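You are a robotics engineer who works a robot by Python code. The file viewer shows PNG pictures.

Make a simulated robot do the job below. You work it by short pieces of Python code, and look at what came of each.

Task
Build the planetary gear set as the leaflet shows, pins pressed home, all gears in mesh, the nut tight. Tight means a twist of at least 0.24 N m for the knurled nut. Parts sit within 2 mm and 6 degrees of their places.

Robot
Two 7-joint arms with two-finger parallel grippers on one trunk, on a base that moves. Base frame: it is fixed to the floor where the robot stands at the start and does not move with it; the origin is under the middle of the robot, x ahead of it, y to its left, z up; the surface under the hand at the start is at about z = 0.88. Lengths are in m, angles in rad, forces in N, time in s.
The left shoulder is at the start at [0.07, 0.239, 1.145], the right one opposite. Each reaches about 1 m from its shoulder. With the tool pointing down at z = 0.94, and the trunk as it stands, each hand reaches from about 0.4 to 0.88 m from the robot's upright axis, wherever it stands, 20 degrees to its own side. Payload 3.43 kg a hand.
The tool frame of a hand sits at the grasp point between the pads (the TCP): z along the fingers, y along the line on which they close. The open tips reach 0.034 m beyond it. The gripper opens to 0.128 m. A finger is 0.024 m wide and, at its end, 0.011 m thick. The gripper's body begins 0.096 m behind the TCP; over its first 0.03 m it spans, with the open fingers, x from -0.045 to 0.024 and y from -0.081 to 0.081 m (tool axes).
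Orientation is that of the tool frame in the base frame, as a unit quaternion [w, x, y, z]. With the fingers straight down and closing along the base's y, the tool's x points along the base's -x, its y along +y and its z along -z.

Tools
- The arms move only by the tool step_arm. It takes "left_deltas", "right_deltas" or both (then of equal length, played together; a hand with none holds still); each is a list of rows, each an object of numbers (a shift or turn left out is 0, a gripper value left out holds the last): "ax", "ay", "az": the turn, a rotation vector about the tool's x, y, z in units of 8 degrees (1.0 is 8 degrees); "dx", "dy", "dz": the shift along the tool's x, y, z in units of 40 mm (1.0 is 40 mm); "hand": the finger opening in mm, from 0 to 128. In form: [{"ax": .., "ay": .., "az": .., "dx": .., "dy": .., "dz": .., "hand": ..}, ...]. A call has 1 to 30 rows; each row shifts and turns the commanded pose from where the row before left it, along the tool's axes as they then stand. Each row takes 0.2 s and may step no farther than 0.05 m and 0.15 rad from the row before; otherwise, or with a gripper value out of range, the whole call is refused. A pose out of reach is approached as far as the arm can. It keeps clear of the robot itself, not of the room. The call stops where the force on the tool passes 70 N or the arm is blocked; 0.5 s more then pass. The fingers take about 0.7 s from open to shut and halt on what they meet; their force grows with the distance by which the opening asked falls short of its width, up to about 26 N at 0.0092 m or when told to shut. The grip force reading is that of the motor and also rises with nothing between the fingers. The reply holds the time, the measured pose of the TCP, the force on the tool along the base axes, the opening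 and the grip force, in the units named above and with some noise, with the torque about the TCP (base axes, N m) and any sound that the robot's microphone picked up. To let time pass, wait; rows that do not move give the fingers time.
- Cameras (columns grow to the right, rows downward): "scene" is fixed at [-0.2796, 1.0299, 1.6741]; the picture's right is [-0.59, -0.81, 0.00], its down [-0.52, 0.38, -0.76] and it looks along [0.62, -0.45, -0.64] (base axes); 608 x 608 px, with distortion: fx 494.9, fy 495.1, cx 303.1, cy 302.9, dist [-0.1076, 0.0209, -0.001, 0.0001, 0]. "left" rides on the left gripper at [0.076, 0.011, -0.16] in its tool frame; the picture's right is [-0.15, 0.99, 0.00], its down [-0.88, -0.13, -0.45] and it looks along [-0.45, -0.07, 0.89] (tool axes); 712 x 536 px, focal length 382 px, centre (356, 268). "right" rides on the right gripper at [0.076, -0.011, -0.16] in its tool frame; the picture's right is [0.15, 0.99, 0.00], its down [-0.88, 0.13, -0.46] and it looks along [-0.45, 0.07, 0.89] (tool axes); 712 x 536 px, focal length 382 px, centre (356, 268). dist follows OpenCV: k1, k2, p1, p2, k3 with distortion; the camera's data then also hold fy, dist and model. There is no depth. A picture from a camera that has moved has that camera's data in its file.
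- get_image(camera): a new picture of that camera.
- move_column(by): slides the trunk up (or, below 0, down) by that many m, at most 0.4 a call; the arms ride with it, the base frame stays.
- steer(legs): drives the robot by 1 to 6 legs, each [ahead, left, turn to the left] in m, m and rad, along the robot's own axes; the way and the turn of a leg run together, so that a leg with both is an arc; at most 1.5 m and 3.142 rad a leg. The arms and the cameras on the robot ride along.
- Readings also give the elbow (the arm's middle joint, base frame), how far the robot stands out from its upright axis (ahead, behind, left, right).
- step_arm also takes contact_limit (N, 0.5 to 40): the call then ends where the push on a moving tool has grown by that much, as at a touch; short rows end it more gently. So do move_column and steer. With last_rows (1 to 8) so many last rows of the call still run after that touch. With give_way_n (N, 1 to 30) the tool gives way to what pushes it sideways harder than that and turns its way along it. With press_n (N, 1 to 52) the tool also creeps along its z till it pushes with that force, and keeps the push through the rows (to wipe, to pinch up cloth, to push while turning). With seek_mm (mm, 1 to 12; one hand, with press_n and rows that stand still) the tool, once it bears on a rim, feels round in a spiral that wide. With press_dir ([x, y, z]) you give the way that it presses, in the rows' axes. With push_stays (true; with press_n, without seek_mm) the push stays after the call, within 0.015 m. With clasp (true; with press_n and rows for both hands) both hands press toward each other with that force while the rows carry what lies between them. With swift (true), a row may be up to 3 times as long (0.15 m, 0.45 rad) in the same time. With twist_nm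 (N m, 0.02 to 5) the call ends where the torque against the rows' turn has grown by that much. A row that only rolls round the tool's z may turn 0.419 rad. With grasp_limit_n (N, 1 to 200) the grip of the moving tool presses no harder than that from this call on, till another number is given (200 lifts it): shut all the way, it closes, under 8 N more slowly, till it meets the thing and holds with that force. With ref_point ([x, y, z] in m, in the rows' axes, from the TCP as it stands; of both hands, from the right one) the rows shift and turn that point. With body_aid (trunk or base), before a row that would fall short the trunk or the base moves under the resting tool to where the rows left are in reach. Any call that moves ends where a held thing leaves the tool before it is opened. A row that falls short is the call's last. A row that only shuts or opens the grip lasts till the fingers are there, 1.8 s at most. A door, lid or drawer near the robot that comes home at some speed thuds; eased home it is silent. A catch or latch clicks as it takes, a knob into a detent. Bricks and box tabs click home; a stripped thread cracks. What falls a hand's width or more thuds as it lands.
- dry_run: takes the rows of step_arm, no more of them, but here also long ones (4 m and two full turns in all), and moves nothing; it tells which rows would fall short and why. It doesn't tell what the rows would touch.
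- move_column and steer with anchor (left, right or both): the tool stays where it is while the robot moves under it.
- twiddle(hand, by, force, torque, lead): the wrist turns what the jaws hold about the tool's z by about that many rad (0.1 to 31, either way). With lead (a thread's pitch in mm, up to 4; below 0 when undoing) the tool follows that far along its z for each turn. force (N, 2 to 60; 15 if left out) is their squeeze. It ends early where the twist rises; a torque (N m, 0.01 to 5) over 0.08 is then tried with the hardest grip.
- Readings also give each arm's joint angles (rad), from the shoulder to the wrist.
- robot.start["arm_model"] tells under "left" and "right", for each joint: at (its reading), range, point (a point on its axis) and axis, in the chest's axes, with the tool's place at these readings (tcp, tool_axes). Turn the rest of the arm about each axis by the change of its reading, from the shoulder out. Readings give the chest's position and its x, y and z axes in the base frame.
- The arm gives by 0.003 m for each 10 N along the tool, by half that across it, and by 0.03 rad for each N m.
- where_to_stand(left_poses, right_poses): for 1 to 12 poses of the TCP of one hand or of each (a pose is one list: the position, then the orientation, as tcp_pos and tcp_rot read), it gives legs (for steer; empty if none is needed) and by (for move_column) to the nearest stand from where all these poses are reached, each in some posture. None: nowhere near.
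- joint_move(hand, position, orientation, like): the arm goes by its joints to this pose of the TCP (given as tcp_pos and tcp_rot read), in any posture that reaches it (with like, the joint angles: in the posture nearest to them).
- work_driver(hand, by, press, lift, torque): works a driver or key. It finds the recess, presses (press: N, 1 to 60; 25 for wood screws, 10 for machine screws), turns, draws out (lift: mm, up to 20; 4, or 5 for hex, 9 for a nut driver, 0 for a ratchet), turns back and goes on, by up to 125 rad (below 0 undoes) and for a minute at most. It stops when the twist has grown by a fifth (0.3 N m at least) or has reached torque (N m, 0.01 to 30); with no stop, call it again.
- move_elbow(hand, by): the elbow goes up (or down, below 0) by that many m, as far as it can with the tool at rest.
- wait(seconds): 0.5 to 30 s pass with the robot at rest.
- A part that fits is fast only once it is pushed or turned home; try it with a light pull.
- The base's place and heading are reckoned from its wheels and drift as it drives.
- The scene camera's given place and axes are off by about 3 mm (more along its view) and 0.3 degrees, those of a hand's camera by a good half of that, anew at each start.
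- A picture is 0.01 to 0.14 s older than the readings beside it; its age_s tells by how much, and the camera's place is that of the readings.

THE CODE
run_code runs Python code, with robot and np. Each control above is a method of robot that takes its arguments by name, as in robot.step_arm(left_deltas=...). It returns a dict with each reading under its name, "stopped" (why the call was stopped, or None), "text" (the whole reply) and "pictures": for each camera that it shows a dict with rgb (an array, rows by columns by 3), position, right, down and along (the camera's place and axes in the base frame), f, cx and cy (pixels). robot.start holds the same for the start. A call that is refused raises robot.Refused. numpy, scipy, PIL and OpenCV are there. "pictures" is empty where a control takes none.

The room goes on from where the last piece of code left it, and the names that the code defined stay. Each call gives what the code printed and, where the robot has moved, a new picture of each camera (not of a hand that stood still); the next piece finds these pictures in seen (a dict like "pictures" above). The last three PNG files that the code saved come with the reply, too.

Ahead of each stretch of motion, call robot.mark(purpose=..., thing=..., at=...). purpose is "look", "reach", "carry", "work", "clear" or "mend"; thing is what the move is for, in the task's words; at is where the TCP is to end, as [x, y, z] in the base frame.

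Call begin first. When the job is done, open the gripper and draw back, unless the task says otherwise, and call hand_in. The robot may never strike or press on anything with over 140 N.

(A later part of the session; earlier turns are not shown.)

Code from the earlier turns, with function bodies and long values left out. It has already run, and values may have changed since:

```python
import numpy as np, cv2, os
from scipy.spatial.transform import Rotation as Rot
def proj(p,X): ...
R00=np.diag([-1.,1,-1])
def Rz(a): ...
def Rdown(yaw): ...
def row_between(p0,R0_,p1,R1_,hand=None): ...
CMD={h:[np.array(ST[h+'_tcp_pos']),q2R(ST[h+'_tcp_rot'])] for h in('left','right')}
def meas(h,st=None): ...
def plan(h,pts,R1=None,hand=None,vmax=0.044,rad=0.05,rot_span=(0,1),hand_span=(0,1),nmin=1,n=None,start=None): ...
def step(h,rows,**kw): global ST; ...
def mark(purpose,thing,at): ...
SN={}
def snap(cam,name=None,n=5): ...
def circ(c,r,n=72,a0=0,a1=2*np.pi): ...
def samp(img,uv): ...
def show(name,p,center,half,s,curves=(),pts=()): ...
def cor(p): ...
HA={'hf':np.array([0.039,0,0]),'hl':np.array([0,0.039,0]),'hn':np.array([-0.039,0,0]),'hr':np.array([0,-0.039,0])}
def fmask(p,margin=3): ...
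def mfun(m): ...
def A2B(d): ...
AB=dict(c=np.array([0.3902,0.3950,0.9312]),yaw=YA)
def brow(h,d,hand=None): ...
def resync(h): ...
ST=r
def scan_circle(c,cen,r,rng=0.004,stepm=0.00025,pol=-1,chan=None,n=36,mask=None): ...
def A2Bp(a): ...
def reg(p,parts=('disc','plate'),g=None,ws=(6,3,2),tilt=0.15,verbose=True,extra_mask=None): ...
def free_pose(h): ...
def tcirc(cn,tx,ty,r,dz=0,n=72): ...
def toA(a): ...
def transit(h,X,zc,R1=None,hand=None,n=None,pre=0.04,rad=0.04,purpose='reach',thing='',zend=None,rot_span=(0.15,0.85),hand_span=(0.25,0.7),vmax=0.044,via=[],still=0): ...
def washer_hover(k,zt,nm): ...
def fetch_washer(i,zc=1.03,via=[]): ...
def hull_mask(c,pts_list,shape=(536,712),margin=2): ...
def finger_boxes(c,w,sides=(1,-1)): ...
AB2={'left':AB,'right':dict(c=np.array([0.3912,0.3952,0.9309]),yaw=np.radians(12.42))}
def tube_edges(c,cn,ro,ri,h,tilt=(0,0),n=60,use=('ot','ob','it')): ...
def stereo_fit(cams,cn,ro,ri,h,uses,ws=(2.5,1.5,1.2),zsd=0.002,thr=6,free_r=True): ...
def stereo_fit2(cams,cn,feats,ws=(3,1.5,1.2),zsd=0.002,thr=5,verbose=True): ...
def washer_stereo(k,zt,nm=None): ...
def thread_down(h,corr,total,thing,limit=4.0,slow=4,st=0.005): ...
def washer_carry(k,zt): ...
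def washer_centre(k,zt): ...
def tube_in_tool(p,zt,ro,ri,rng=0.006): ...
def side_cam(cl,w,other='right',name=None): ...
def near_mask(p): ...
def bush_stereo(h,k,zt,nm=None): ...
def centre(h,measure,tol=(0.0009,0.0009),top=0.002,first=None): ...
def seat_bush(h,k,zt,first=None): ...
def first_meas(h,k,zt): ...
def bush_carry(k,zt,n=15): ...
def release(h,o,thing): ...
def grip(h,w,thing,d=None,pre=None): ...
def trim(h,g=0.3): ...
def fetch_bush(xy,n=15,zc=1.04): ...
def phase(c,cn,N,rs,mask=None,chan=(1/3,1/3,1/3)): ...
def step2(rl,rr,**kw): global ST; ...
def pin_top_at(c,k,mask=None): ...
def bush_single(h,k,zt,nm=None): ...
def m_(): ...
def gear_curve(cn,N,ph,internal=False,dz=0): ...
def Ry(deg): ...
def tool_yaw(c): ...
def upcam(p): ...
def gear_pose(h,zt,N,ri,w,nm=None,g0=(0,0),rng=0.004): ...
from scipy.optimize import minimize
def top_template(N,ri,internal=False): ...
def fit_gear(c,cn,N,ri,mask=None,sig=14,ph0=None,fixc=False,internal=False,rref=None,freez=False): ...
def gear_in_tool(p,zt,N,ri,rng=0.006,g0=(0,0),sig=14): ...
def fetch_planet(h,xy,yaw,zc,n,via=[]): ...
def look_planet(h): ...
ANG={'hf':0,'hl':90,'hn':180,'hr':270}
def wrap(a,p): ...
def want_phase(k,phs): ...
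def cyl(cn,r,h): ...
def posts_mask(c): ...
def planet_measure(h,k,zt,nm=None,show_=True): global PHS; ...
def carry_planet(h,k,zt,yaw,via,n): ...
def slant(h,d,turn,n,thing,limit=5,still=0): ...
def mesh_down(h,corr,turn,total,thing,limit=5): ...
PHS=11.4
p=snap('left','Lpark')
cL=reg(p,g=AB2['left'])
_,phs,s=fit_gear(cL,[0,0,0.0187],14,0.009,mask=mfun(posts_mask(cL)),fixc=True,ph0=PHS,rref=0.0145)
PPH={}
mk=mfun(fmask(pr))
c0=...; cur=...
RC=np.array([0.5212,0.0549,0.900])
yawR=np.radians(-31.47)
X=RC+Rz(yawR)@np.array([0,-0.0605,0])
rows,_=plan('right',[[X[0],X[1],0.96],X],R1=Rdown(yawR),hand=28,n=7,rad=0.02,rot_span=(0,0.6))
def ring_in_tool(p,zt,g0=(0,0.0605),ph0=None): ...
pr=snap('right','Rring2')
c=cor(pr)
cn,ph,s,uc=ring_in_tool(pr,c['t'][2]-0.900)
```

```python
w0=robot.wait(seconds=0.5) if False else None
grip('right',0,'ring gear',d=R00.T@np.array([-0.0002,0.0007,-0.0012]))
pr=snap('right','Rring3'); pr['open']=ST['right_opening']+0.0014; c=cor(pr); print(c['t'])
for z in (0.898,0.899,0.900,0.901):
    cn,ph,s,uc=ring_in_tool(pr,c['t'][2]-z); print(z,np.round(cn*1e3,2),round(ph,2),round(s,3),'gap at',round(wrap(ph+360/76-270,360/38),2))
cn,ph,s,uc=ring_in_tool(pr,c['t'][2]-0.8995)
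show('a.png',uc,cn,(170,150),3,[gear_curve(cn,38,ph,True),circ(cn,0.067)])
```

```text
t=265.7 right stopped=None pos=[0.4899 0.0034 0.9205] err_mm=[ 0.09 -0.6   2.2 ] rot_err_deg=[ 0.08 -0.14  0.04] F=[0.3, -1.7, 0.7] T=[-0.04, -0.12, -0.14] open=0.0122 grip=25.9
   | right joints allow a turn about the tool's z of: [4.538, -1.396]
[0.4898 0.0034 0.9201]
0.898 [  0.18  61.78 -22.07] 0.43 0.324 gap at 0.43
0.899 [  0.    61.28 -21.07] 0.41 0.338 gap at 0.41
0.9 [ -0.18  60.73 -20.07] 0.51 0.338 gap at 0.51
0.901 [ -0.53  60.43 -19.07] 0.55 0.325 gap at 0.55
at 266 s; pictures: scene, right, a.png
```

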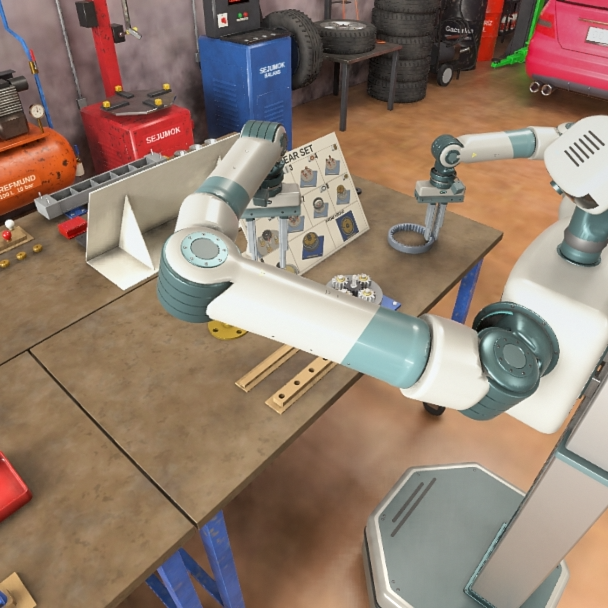

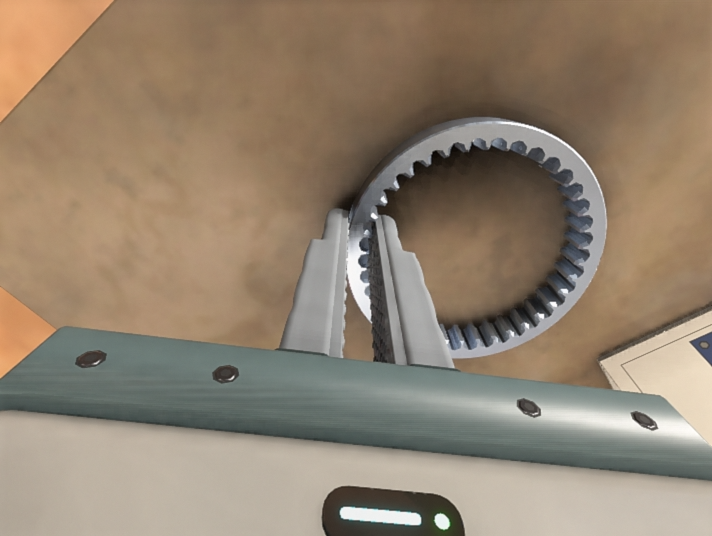

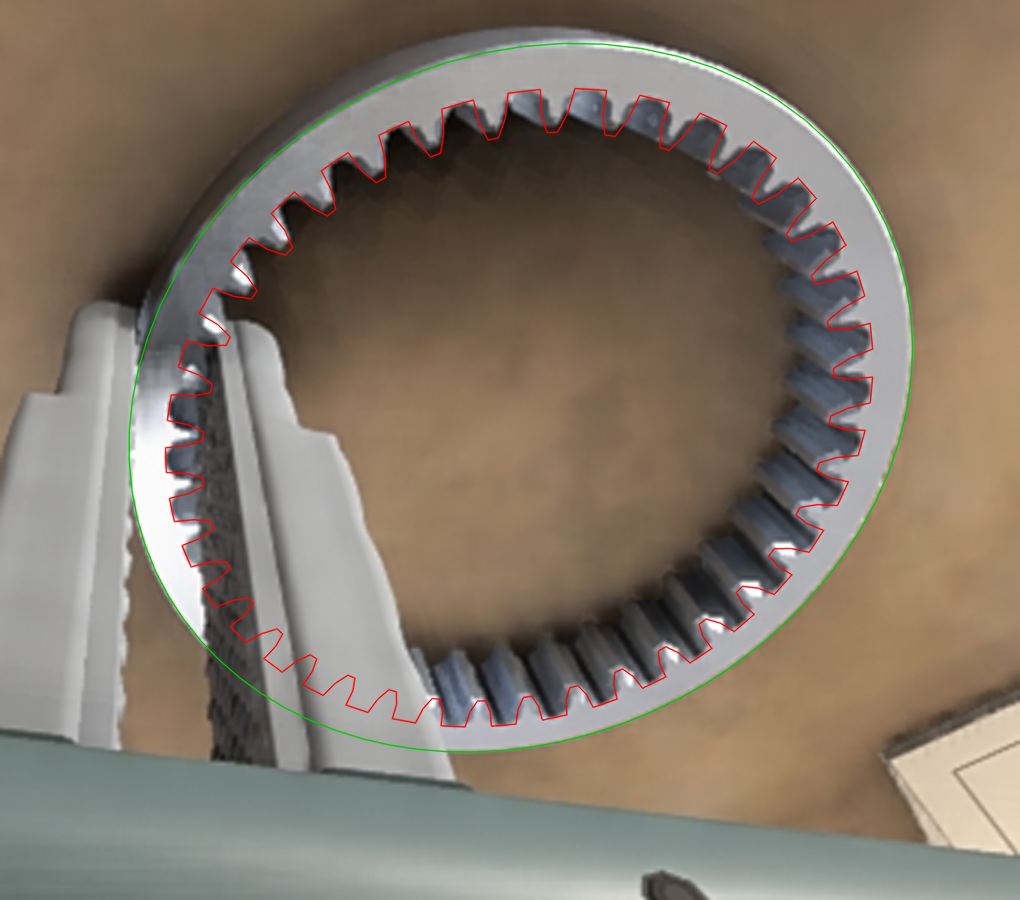

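```python
p=CMD['right'][0].copy(); X=p+[0,0,0.035]; mark('carry','ring gear',X)
rows,_=plan('right',[X],n=4)
step('right',rows+[dict(dz=0)]*2)
pr=snap('right','Rring4'); pr['open']=ST['right_opening']+0.0014
def ring6(c,x0,mk,Ro=0.067,free=(0,1,2,3,4,5),it=2):
    """x = centre of the top (mm), tilt about x,y (deg), phase (deg); teeth template + outer edge"""
    P_,W=top_template(38,0.05,True); img=cv2.GaussianBlur(c['rgb'].astype(np.float32),(0,0),0.5)
    U=P_/np.linalg.norm(P_,axis=1)[:,None]
    def tf(x,Q): return Q@(Rot.from_rotvec(np.radians([x[3],x[4],0])).as_matrix()@Rz(np.radians(x[5]))).T+np.array(x[:3])*1e-3
    def sc(x):
        uv=proj(c,tf(x,P_)); ur=proj(c,tf(x,U*0.0635)); L=1/(1+(np.linalg.norm(samp(img,uv)-samp(img,ur),axis=1)/22)**2)
        ok=mk(uv)&mk(ur); return -((L-0.5)*W*ok).sum()/ok.sum()
    x=np.array(x0,float); fr=list(free); stp=np.array([.6,.6,.8,.7,.7,.6])[fr]
    for i in range(it):
        def g(y): xx=x.copy(); xx[fr]=y; return sc(xx)
        s=minimize(g,x[fr],method='Nelder-Mead',options=dict(xatol=0.02,fatol=1e-5,maxfev=900,initial_simplex=np.vstack([x[fr],x[fr]+np.diag(stp)*(1 if i%2==0 else -1)]))); x[fr]=s.x
    return x,-s.fun,tf
for nm in ('Rring2','Rring3','Rring4'):
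    q=SN[nm]; uc=upcam(q); mk=mfun(fmask(q,1))
    cn,ph,s,_=ring_in_tool(q,0.0205)
    x,s,tf=ring6(uc,[cn[0]*1e3,cn[1]*1e3,-20.5,0,0,ph],mk); print(nm,np.round(x,2),round(s,3))
show('a.png',uc,x[:3]*1e-3,(170,150),3,[tf(x,gear_curve(np.zeros(3),38,0,True)),tf(x,circ([0,0,0],0.067))])
```

```text
t=266.9 right stopped=None pos=[0.4904 0.0039 0.9539] err_mm=[ 0.59 -0.1   0.6 ] rot_err_deg=[-0.08  0.14  0.51] F=[0.0, 0.4, -5.9] T=[-0.28, 0.16, -0.04] open=0.0122 grip=26.3
   | right joints allow a turn about the tool's z of: [4.538, -1.396]
Rring2 [ -0.46  61.37 -20.58  -0.19  -0.34   0.12] 0.34
Rring3 [ -0.17  61.04 -20.45  -0.15  -0.14   0.47] 0.341
Rring4 [ -1.    61.14 -21.34  -1.41  -0.07   0.94] 0.345
at 267 s; pictures: scene, right, a.png
```

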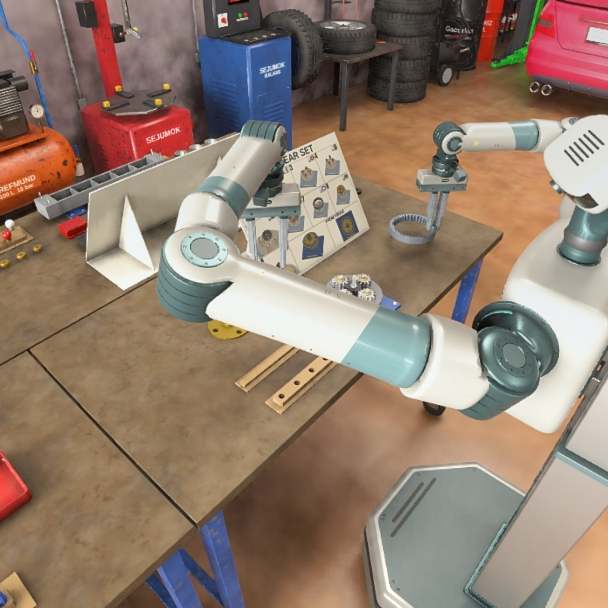

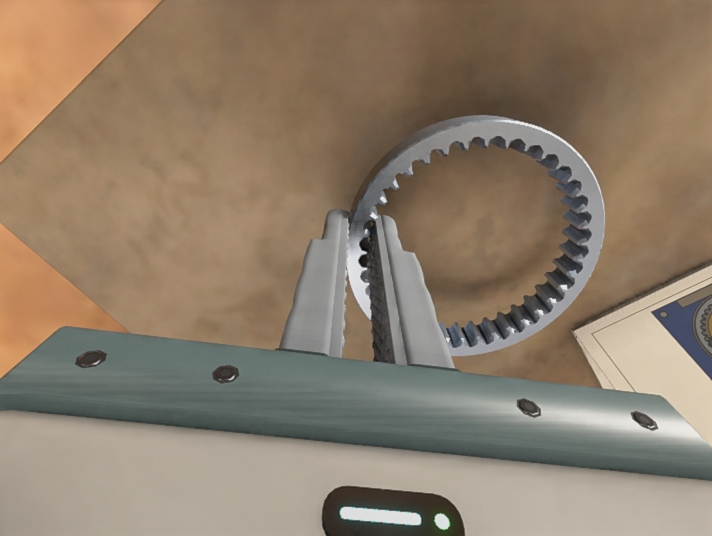

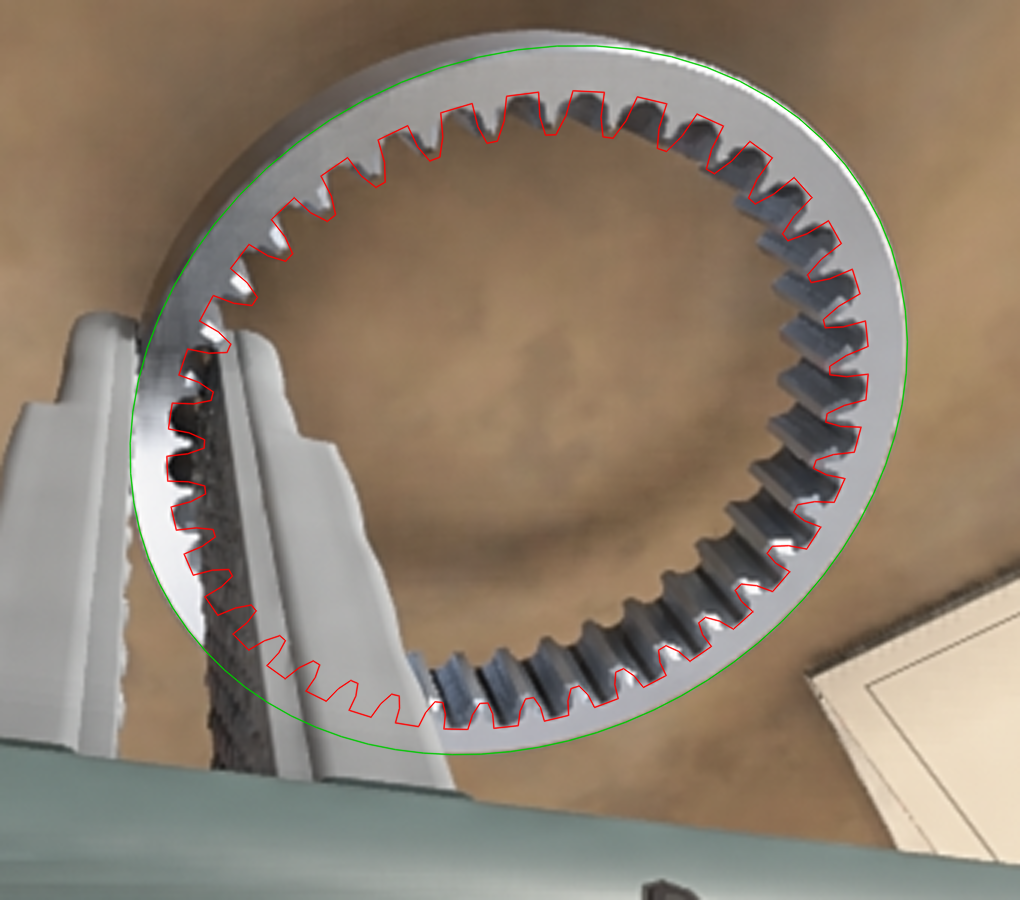

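```python
RIN=x.copy()
Rt=Rz(AB['yaw']+np.radians(-42.9))@Rot.from_rotvec([np.radians(1.2),0,0]).as_matrix()
X=AB2['right']['c']+[0,0,0.0305+0.0185]-Rt@(RIN[:3]*1e-3); print(X)
transit('right',X,1.03,R1=Rt@R00,n=26,purpose='carry',thing='ring gear',zend=1.055,via=[A2Bp([-0.02,-0.25,0.124])],rad=0.035,still=2,rot_span=(0.1,0.8))
def ring_mask(c,tf,x):
    m=np.zeros(c['rgb'].shape[:2],np.uint8)
    for dz in np.linspace(0,-0.0185,8):
        o=np.round(proj(c,tf(x,circ([0,0,dz],0.068)))).astype(np.int32); i=np.round(proj(c,tf(x,circ([0,0,dz],0.053)))).astype(np.int32)
        mm=np.zeros_like(m); cv2.fillPoly(mm,[o],1); cv2.fillPoly(mm,[i],0); m|=mm
    return m
def ring_measure(nm):
    p=snap('right',nm); p['open']=0.0136; uc=upcam(p)
    x,s,tf=ring6(uc,RIN,mfun(fmask(p,1))); print('in tool',np.round(x,2),round(s,3))
    cr=reg(p,g=AB2['right'],extra_mask=ring_mask(uc,tf,x))
    Ru=cr['R']@R00.T; Rr=Ru@Rot.from_rotvec(np.radians([x[3],x[4],0])).as_matrix()@Rz(np.radians(x[5])); cn=cr['t']+Ru@(x[:3]*1e-3); n=Rr[:,2]
    xa=np.r_[cn*1e3,np.degrees(-n[1]),np.degrees(n[0]),wrap(np.degrees(np.arctan2(Rr[1,0],Rr[0,0]))-5.43,360/38)+5.43]
    print('right cam: ring in A',np.round(xa,2))
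    q=snap('left',nm+'L'); q['open']=0.046; c0=reg(q,g=AB2['left'],verbose=False,ws=(4,))
    fm=hull_mask(c0,finger_boxes(cr,0.0136)); cl=reg(q,g=AB2['left'],extra_mask=fm|ring_mask(c0,tf,xa),tilt=0.1)
    xl,s,_=ring6(cl,xa,mfun(fm|fmask(q,1)|posts_mask(cl)),free=(0,1,5)); print('left cam: ring in A',np.round(xl,2),round(s,3))
    pl=[gear_curve(HA[k]+[0,0,0.0187],12,ANG[k]+2.2+(15 if k in('hl','hr') else 0)) for k in HA]
    show('a.png',cr,cn-[0,0,0.01],(165,150),3.4,[tf(xa,gear_curve(np.zeros(3),38,0,True)),tf(xa,circ([0,0,0],0.067))]+pl)
    show('b.png',cl,cn-[0,0,0.01],(110,100),5,[tf(xa,gear_curve(np.zeros(3),38,0,True)),tf(xa,circ([0,0,0],0.067))])
    return x,xa,xl,cr,cl
x,xa,xl,cr,cl=ring_measure('Rring5')
```

```text
[0.3609 0.3416 1.    ]
t=273.1 right stopped=None pos=[0.3593 0.3423 1.0018] err_mm=[-1.6   0.72  1.84] rot_err_deg=[-0.08 -0.25  0.38] F=[-0.1, -0.6, -5.0] T=[-0.28, 0.18, 0.01] open=0.0122 grip=25.9
   | right joints allow a turn about the tool's z of: [4.363, -2.269]
in tool [ -1.13  61.07 -21.58  -1.41  -0.08   1.18] 0.334
carrier [391.71 394.77 932.11] yaw 12.48 tilt [-0.03 -0.06] | tool in A [-43.16 -44.59  70.06] {'disc': (38, -0.03, 0.13), 'plate': (19, 0.14, 0.19)}
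right cam: ring in A [-2.31  1.42 49.81 -0.32 -0.11  5.97]
carrier [390.96 394.42 930.83] yaw 12.6 tilt [ 0.01 -0.02] | tool in A [ 99.38 178.94 160.25] {'disc': (59, 0.13, 0.13), 'plate': (46, -0.12, 0.12)}
left cam: ring in A [-1.98  0.96 49.81 -0.32 -0.11  6.28] 0.281
at 273 s; pictures: scene, right, a.png, b.png
```

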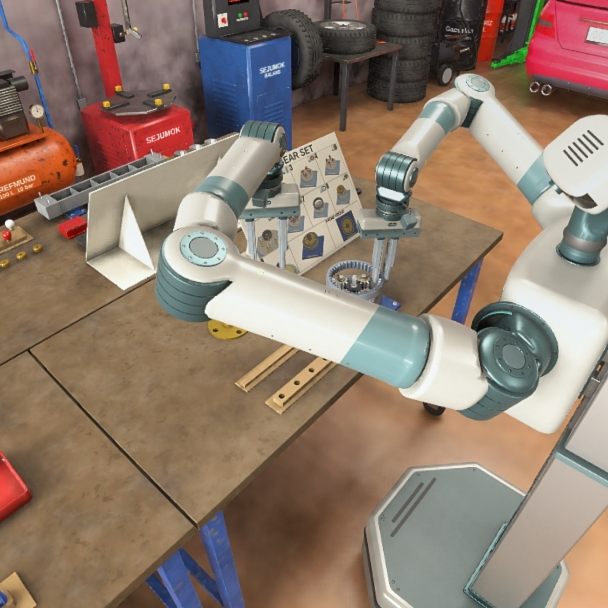

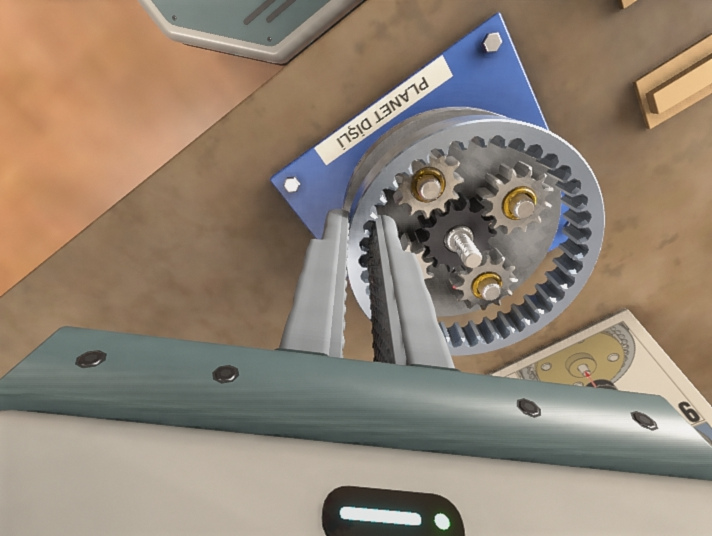

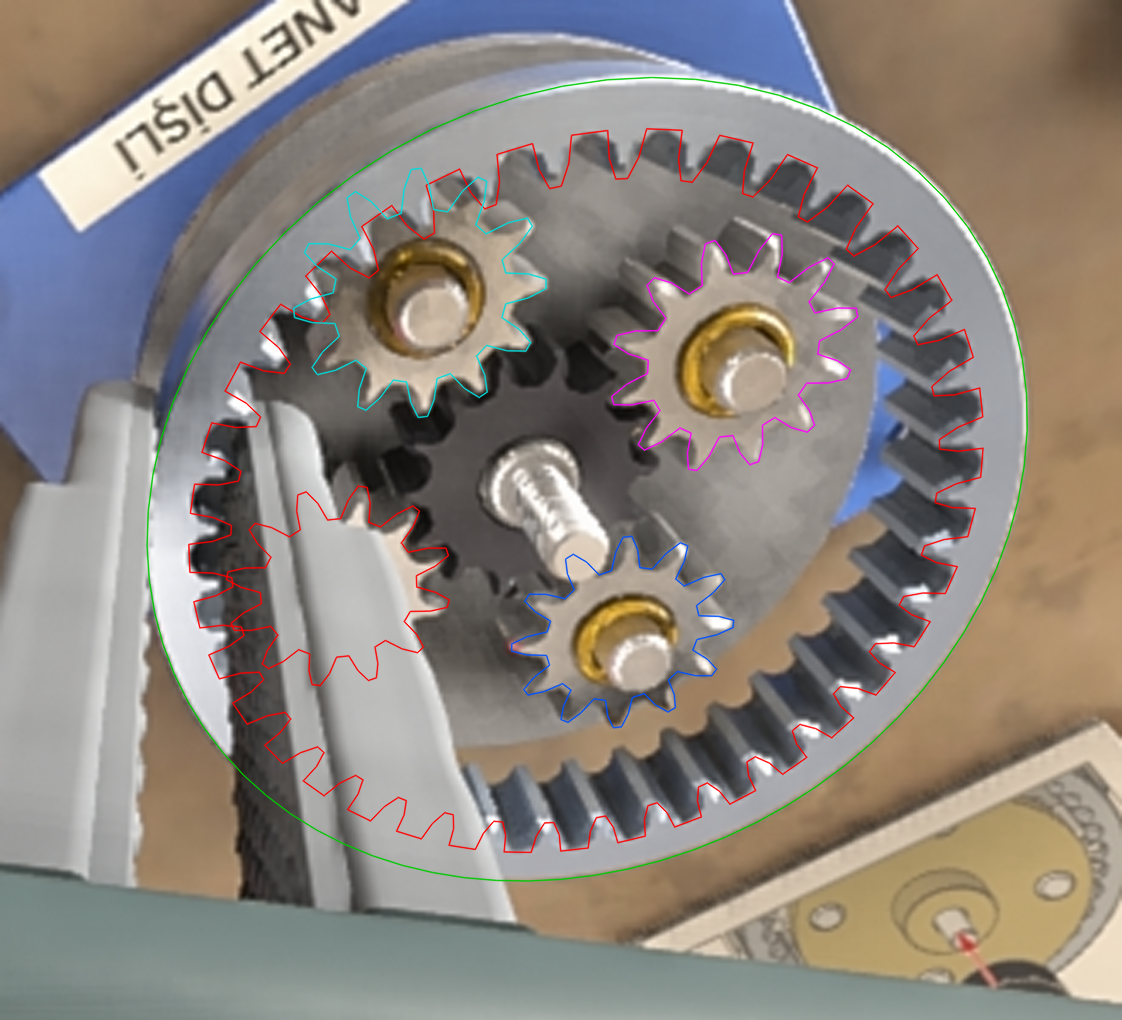

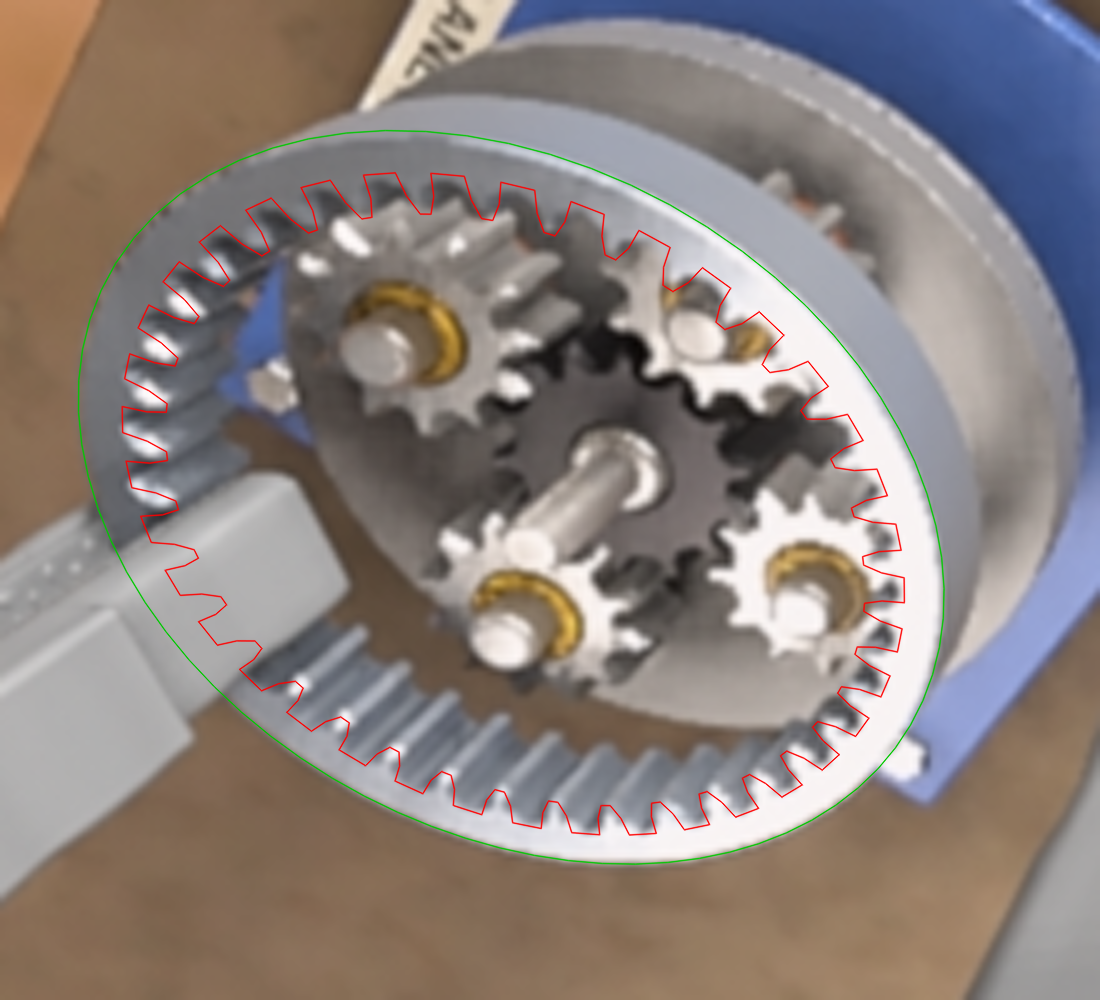

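```python
def held_rows(h,cA,d,rv,dzs,lat=(0.6,0.4)):
    """rows that shift by d (A axes, lateral) and turn by rv (deg, A axes) about the point cA (tool-relative, A axes), sinking by dzs"""
    p,R=CMD[h]; p=p.copy(); arm=A2B(cA); rows=[]
    for i,dz in enumerate(dzs):
        w=lat[i] if i<len(lat) else 0
        Q=Rot.from_rotvec(A2B(np.radians(rv))*w).as_matrix()
        p1=p+arm-Q@arm+A2B([d[0]*w,d[1]*w,-dz]); R1=Q@R; arm=Q@arm
        rows.append(row_between(p,R,p1,R1)); p,R=p1,R1
    return rows,p
rows,pe=held_rows('right',xa[:3]*1e-3-cr['t'],[0.0019,-0.0011],[0.2,0.05,-0.6],[0.002,0.0025,0.0025,0.002])
mark('carry','ring gear',pe); r=step('right',rows+[dict(dz=0)],contact_limit=5)
if r['stopped']: resync('right')
x,xa,xl,cr,cl=ring_measure('Rring6')
```

```text
t=274.4 right stopped=None pos=[0.3605 0.3417 0.993 ] err_mm=[-1.97  0.53  2.17] rot_err_deg=[ 0.3  -0.02  0.37] F=[0.0, 0.1, -5.8] T=[-0.28, 0.21, 0.03] open=0.0122 grip=26.0
   | right joints allow a turn about the tool's z of: [4.363, -2.269]
in tool [ -1.21  60.96 -21.37  -1.5   -0.01   1.16] 0.34
carrier [391.12 395.39 931.52] yaw 12.43 tilt [-0.06 -0.05] | tool in A [-41.29 -46.18  61.16] {'disc': (36, -0.09, 0.13), 'plate': (20, 0.17, 0.19)}
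right cam: ring in A [-0.27 -0.27 41.55  0.35  0.18  5.49]
carrier [391.06 394.46 930.85] yaw 12.6 tilt [ 0.02 -0.02] | tool in A [ 99.38 178.88 160.19] {'disc': (53, 0.13, 0.13), 'plate': (45, -0.12, 0.12)}
left cam: ring in A [-0.04 -0.29 41.55  0.35  0.18  5.79] 0.286
at 274 s; pictures: scene, right, a.png, b.png
```

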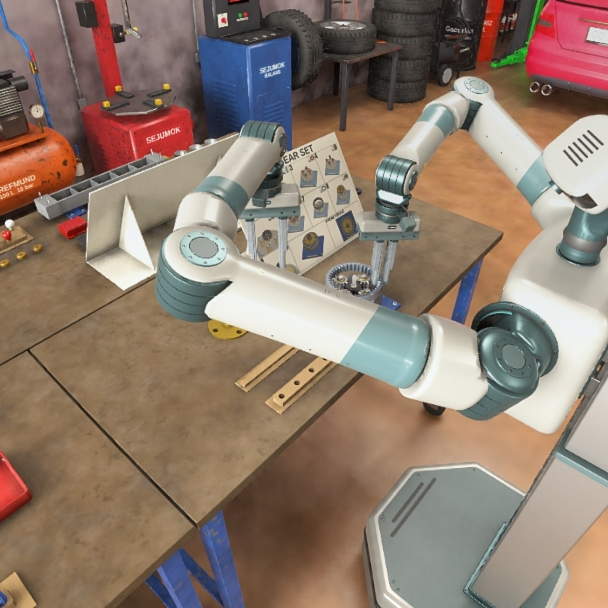

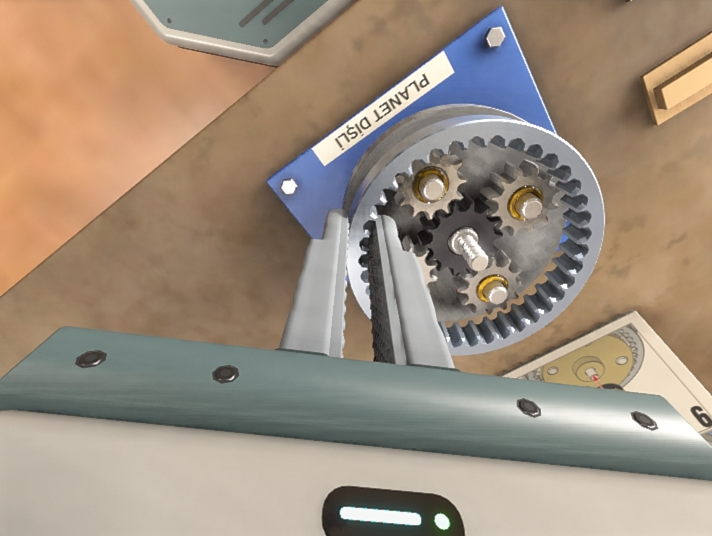

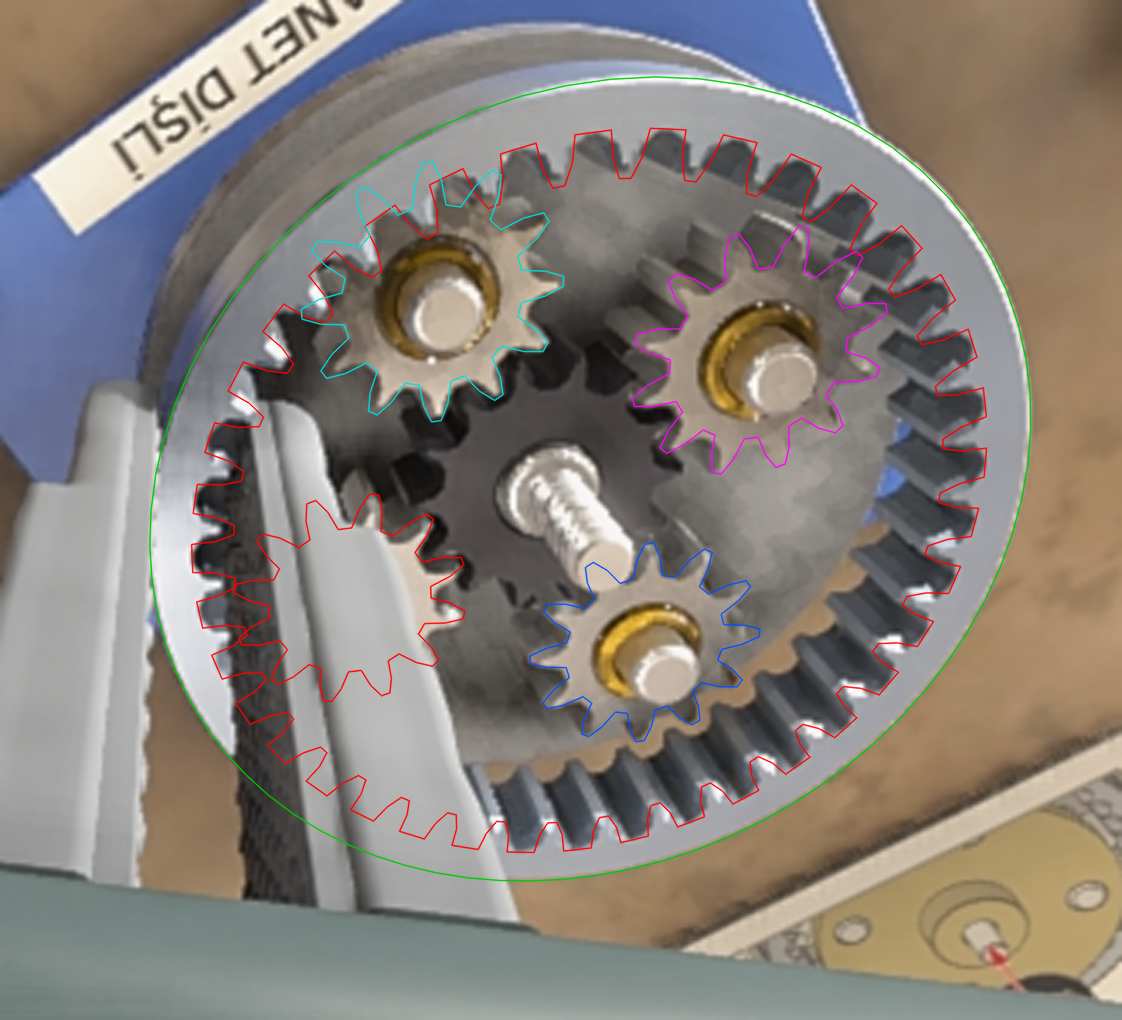

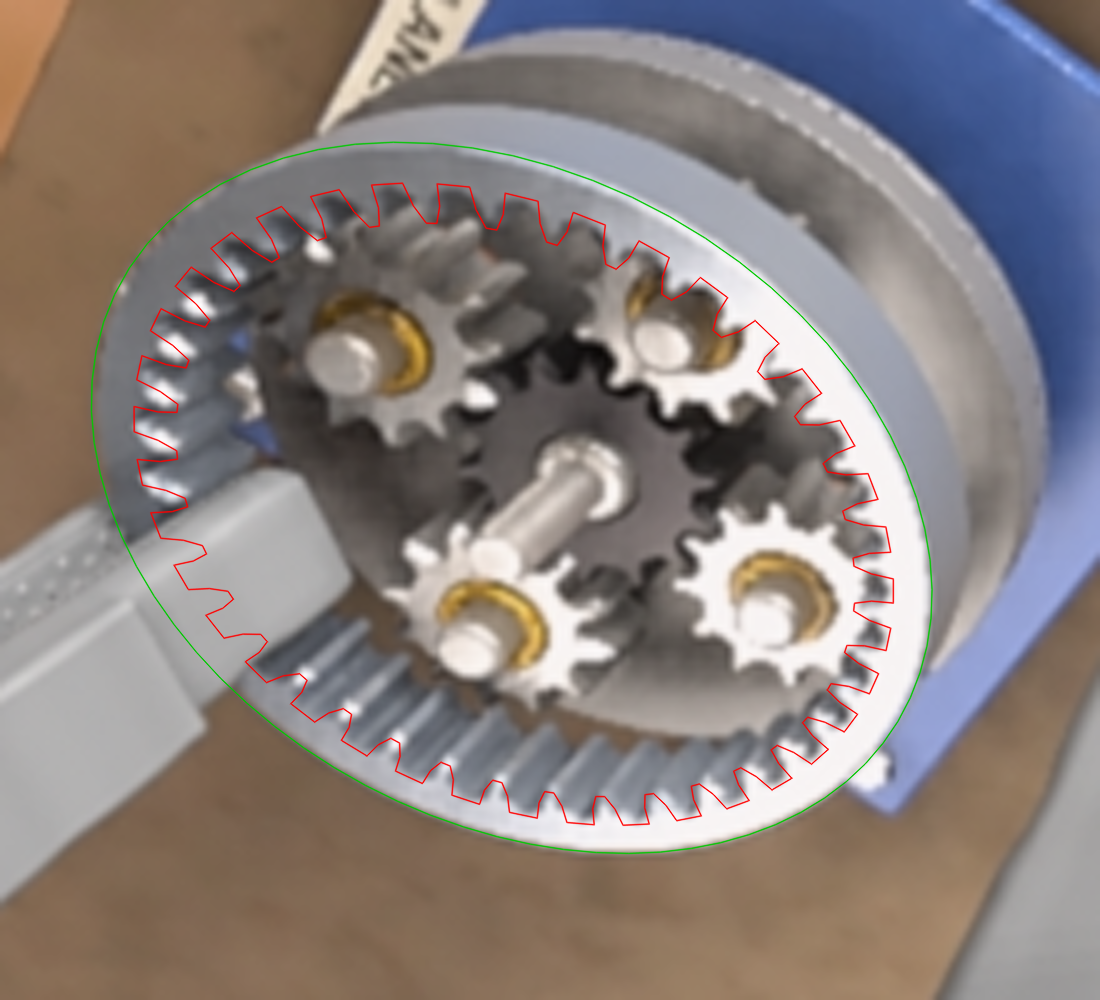

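```python
rows,pe=held_rows('right',xa[:3]*1e-3-cr['t'],[0.0001,0.0],[-0.15,-0.05,-0.15],[0.0016]*6+[0.0028]*5)
mark('carry','ring gear',pe); r=step('right',rows,contact_limit=4.5)
if r['stopped']: resync('right')
x,xa,xl,cr,cl=ring_measure('Rring7')
```

```text
t=277.4 right stopped=stopped in row 11 (right hand): the force on the tool changed by as much as was asked; the commanded pose now lies on the row's line, as far along as the tool got pos=[0.36   0.3416 0.9722] err_mm=[-2.4   0.28  4.88] rot_err_deg=[ 0.15 -0.09  0.52] F=[-1.3, 1.1, -3.1] T=[-0.34, 0.14, 0.03] open=0.0122 grip=26.1
   | right joints allow a turn about the tool's z of: [4.189, -2.269]
   | stopped in row 11 (right hand): the force on the tool changed by as much as was asked; the commanded pose now lies on the row's line, as far along as the tool got
in tool [ -1.25  61.13 -21.66  -1.51  -0.29   1.24] 0.336
carrier [390.09 395.11 930.55] yaw 12.31 tilt [-0.07 -0.07] | tool in A [-40.84 -46.42  41.36] {'disc': (37, -0.04, 0.12), 'plate': (20, 0.24, 0.25)}
right cam: ring in A [ 0.25 -0.41 21.3  -0.14 -0.13  5.65]
carrier [390.98 394.49 931.01] yaw 12.58 tilt [ 0.01 -0.03] | tool in A [ 99.34 179.04 160.06] {'disc': (51, 0.13, 0.13), 'plate': (45, -0.13, 0.14)}
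left cam: ring in A [ 0.58 -0.16 21.3  -0.14 -0.13  5.77] 0.303
at 277 s; pictures: scene, right, a.png, b.png
```

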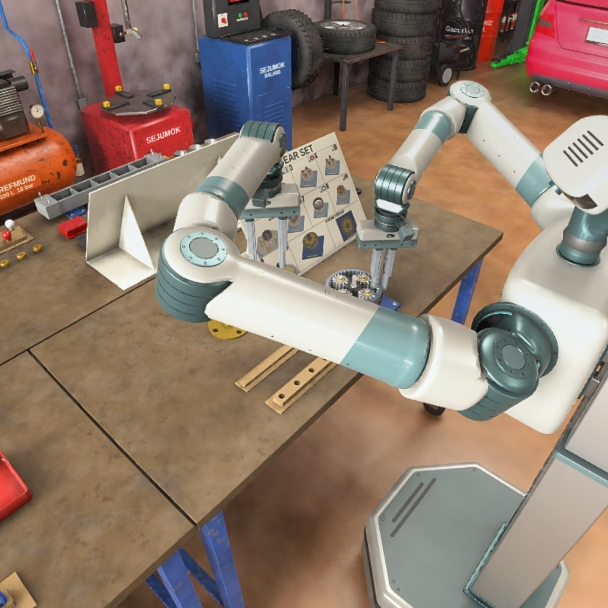

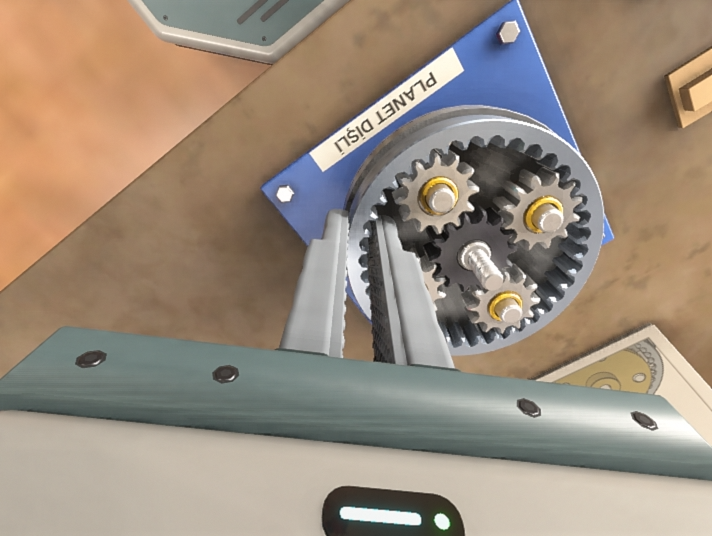

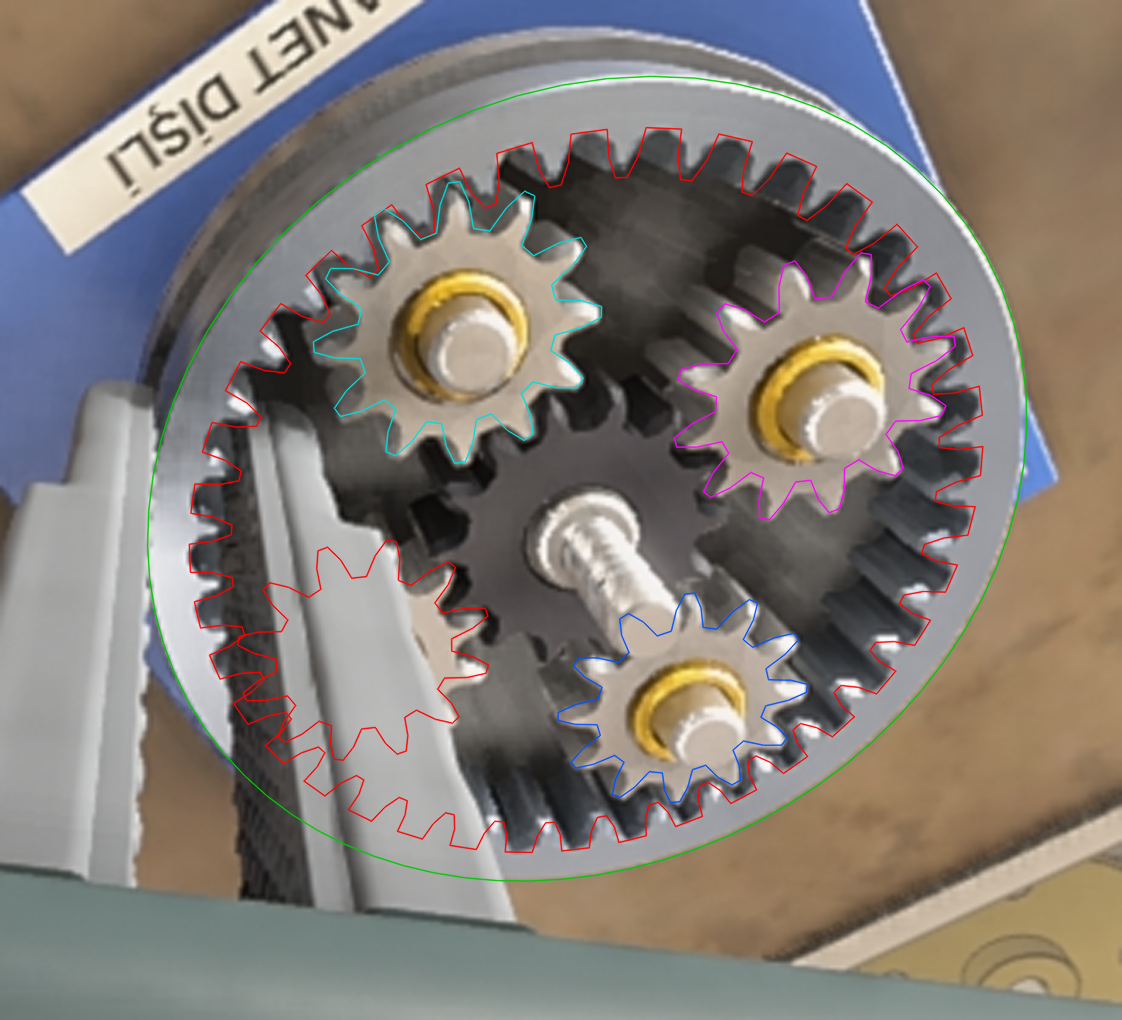

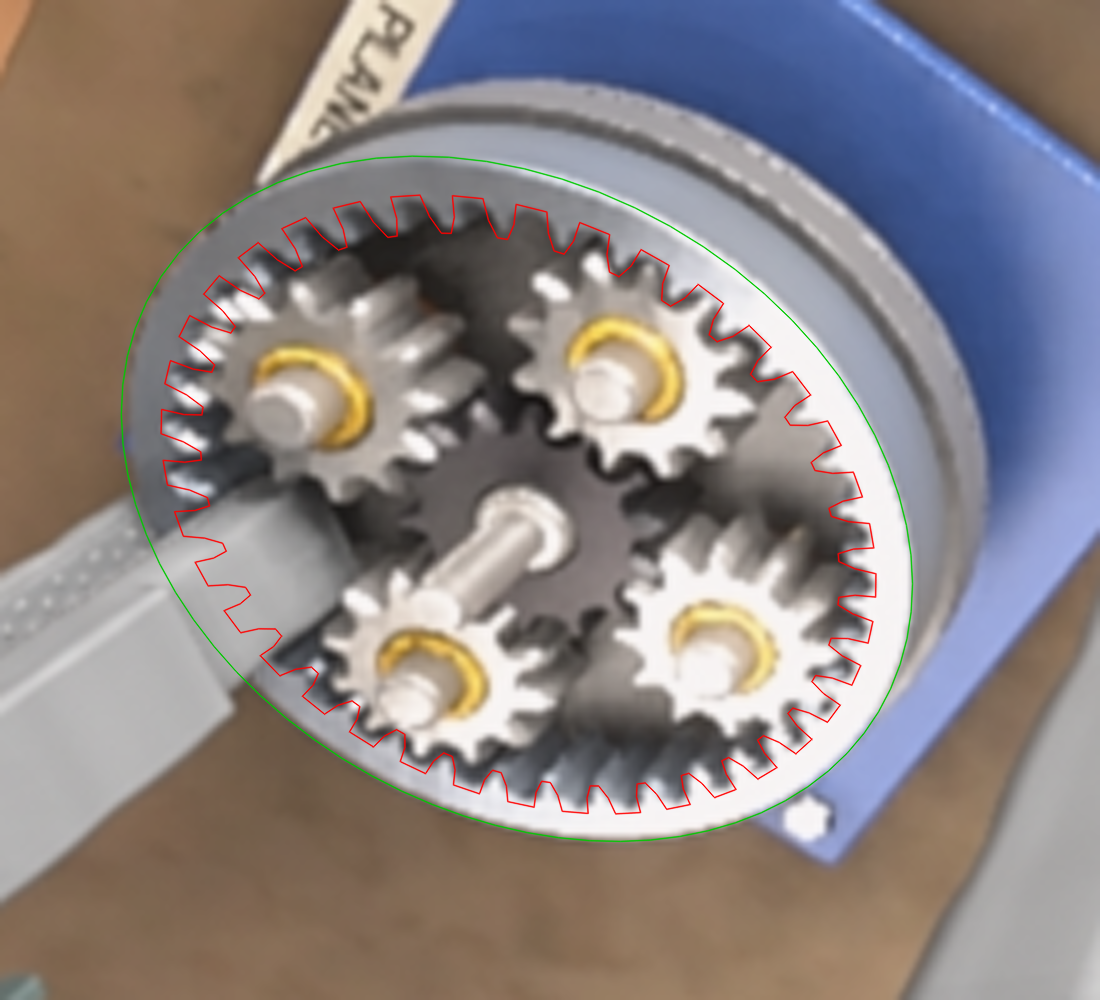

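```python
mark('carry','ring gear',meas('right')[0]-[0,0,0.0017])
r=step('right',[brow('right',[0,0,-0.0012]),brow('right',[0,0,-0.0010]),dict(dz=0),dict(dz=0)])
x,xa,xl,cr,cl=ring_measure('Rring8')
```

```text
t=278.2 right stopped=None pos=[0.36   0.3416 0.9722] err_mm=[0.  0.  2.2] rot_err_deg=[ 0.12 -0.2   0.41] F=[1.4, 0.0, -0.6] T=[-0.31, 0.11, -0.01] open=0.0122 grip=25.5
   | right joints allow a turn about the tool's z of: [4.189, -2.269]
in tool [ -1.16  60.94 -21.54  -1.5   -0.27   1.29] 0.336
carrier [390.09 395.04 931.22] yaw 12.36 tilt [-0.12 -0.07] | tool in A [-40.88 -46.32  40.64] {'disc': (36, -0.09, 0.13), 'plate': (26, 0.21, 0.27)}
right cam: ring in A [ 0.27 -0.59 20.75 -0.13 -0.2   5.58]
carrier [390.99 394.53 931.14] yaw 12.57 tilt [ 0.01 -0.03] | tool in A [ 99.21 178.75 159.94] {'disc': (51, 0.12, 0.13), 'plate': (45, -0.13, 0.13)}
left cam: ring in A [ 0.51 -0.55 20.75 -0.13 -0.2   5.78] 0.305
at 278 s; pictures: scene, a.png, b.png
```

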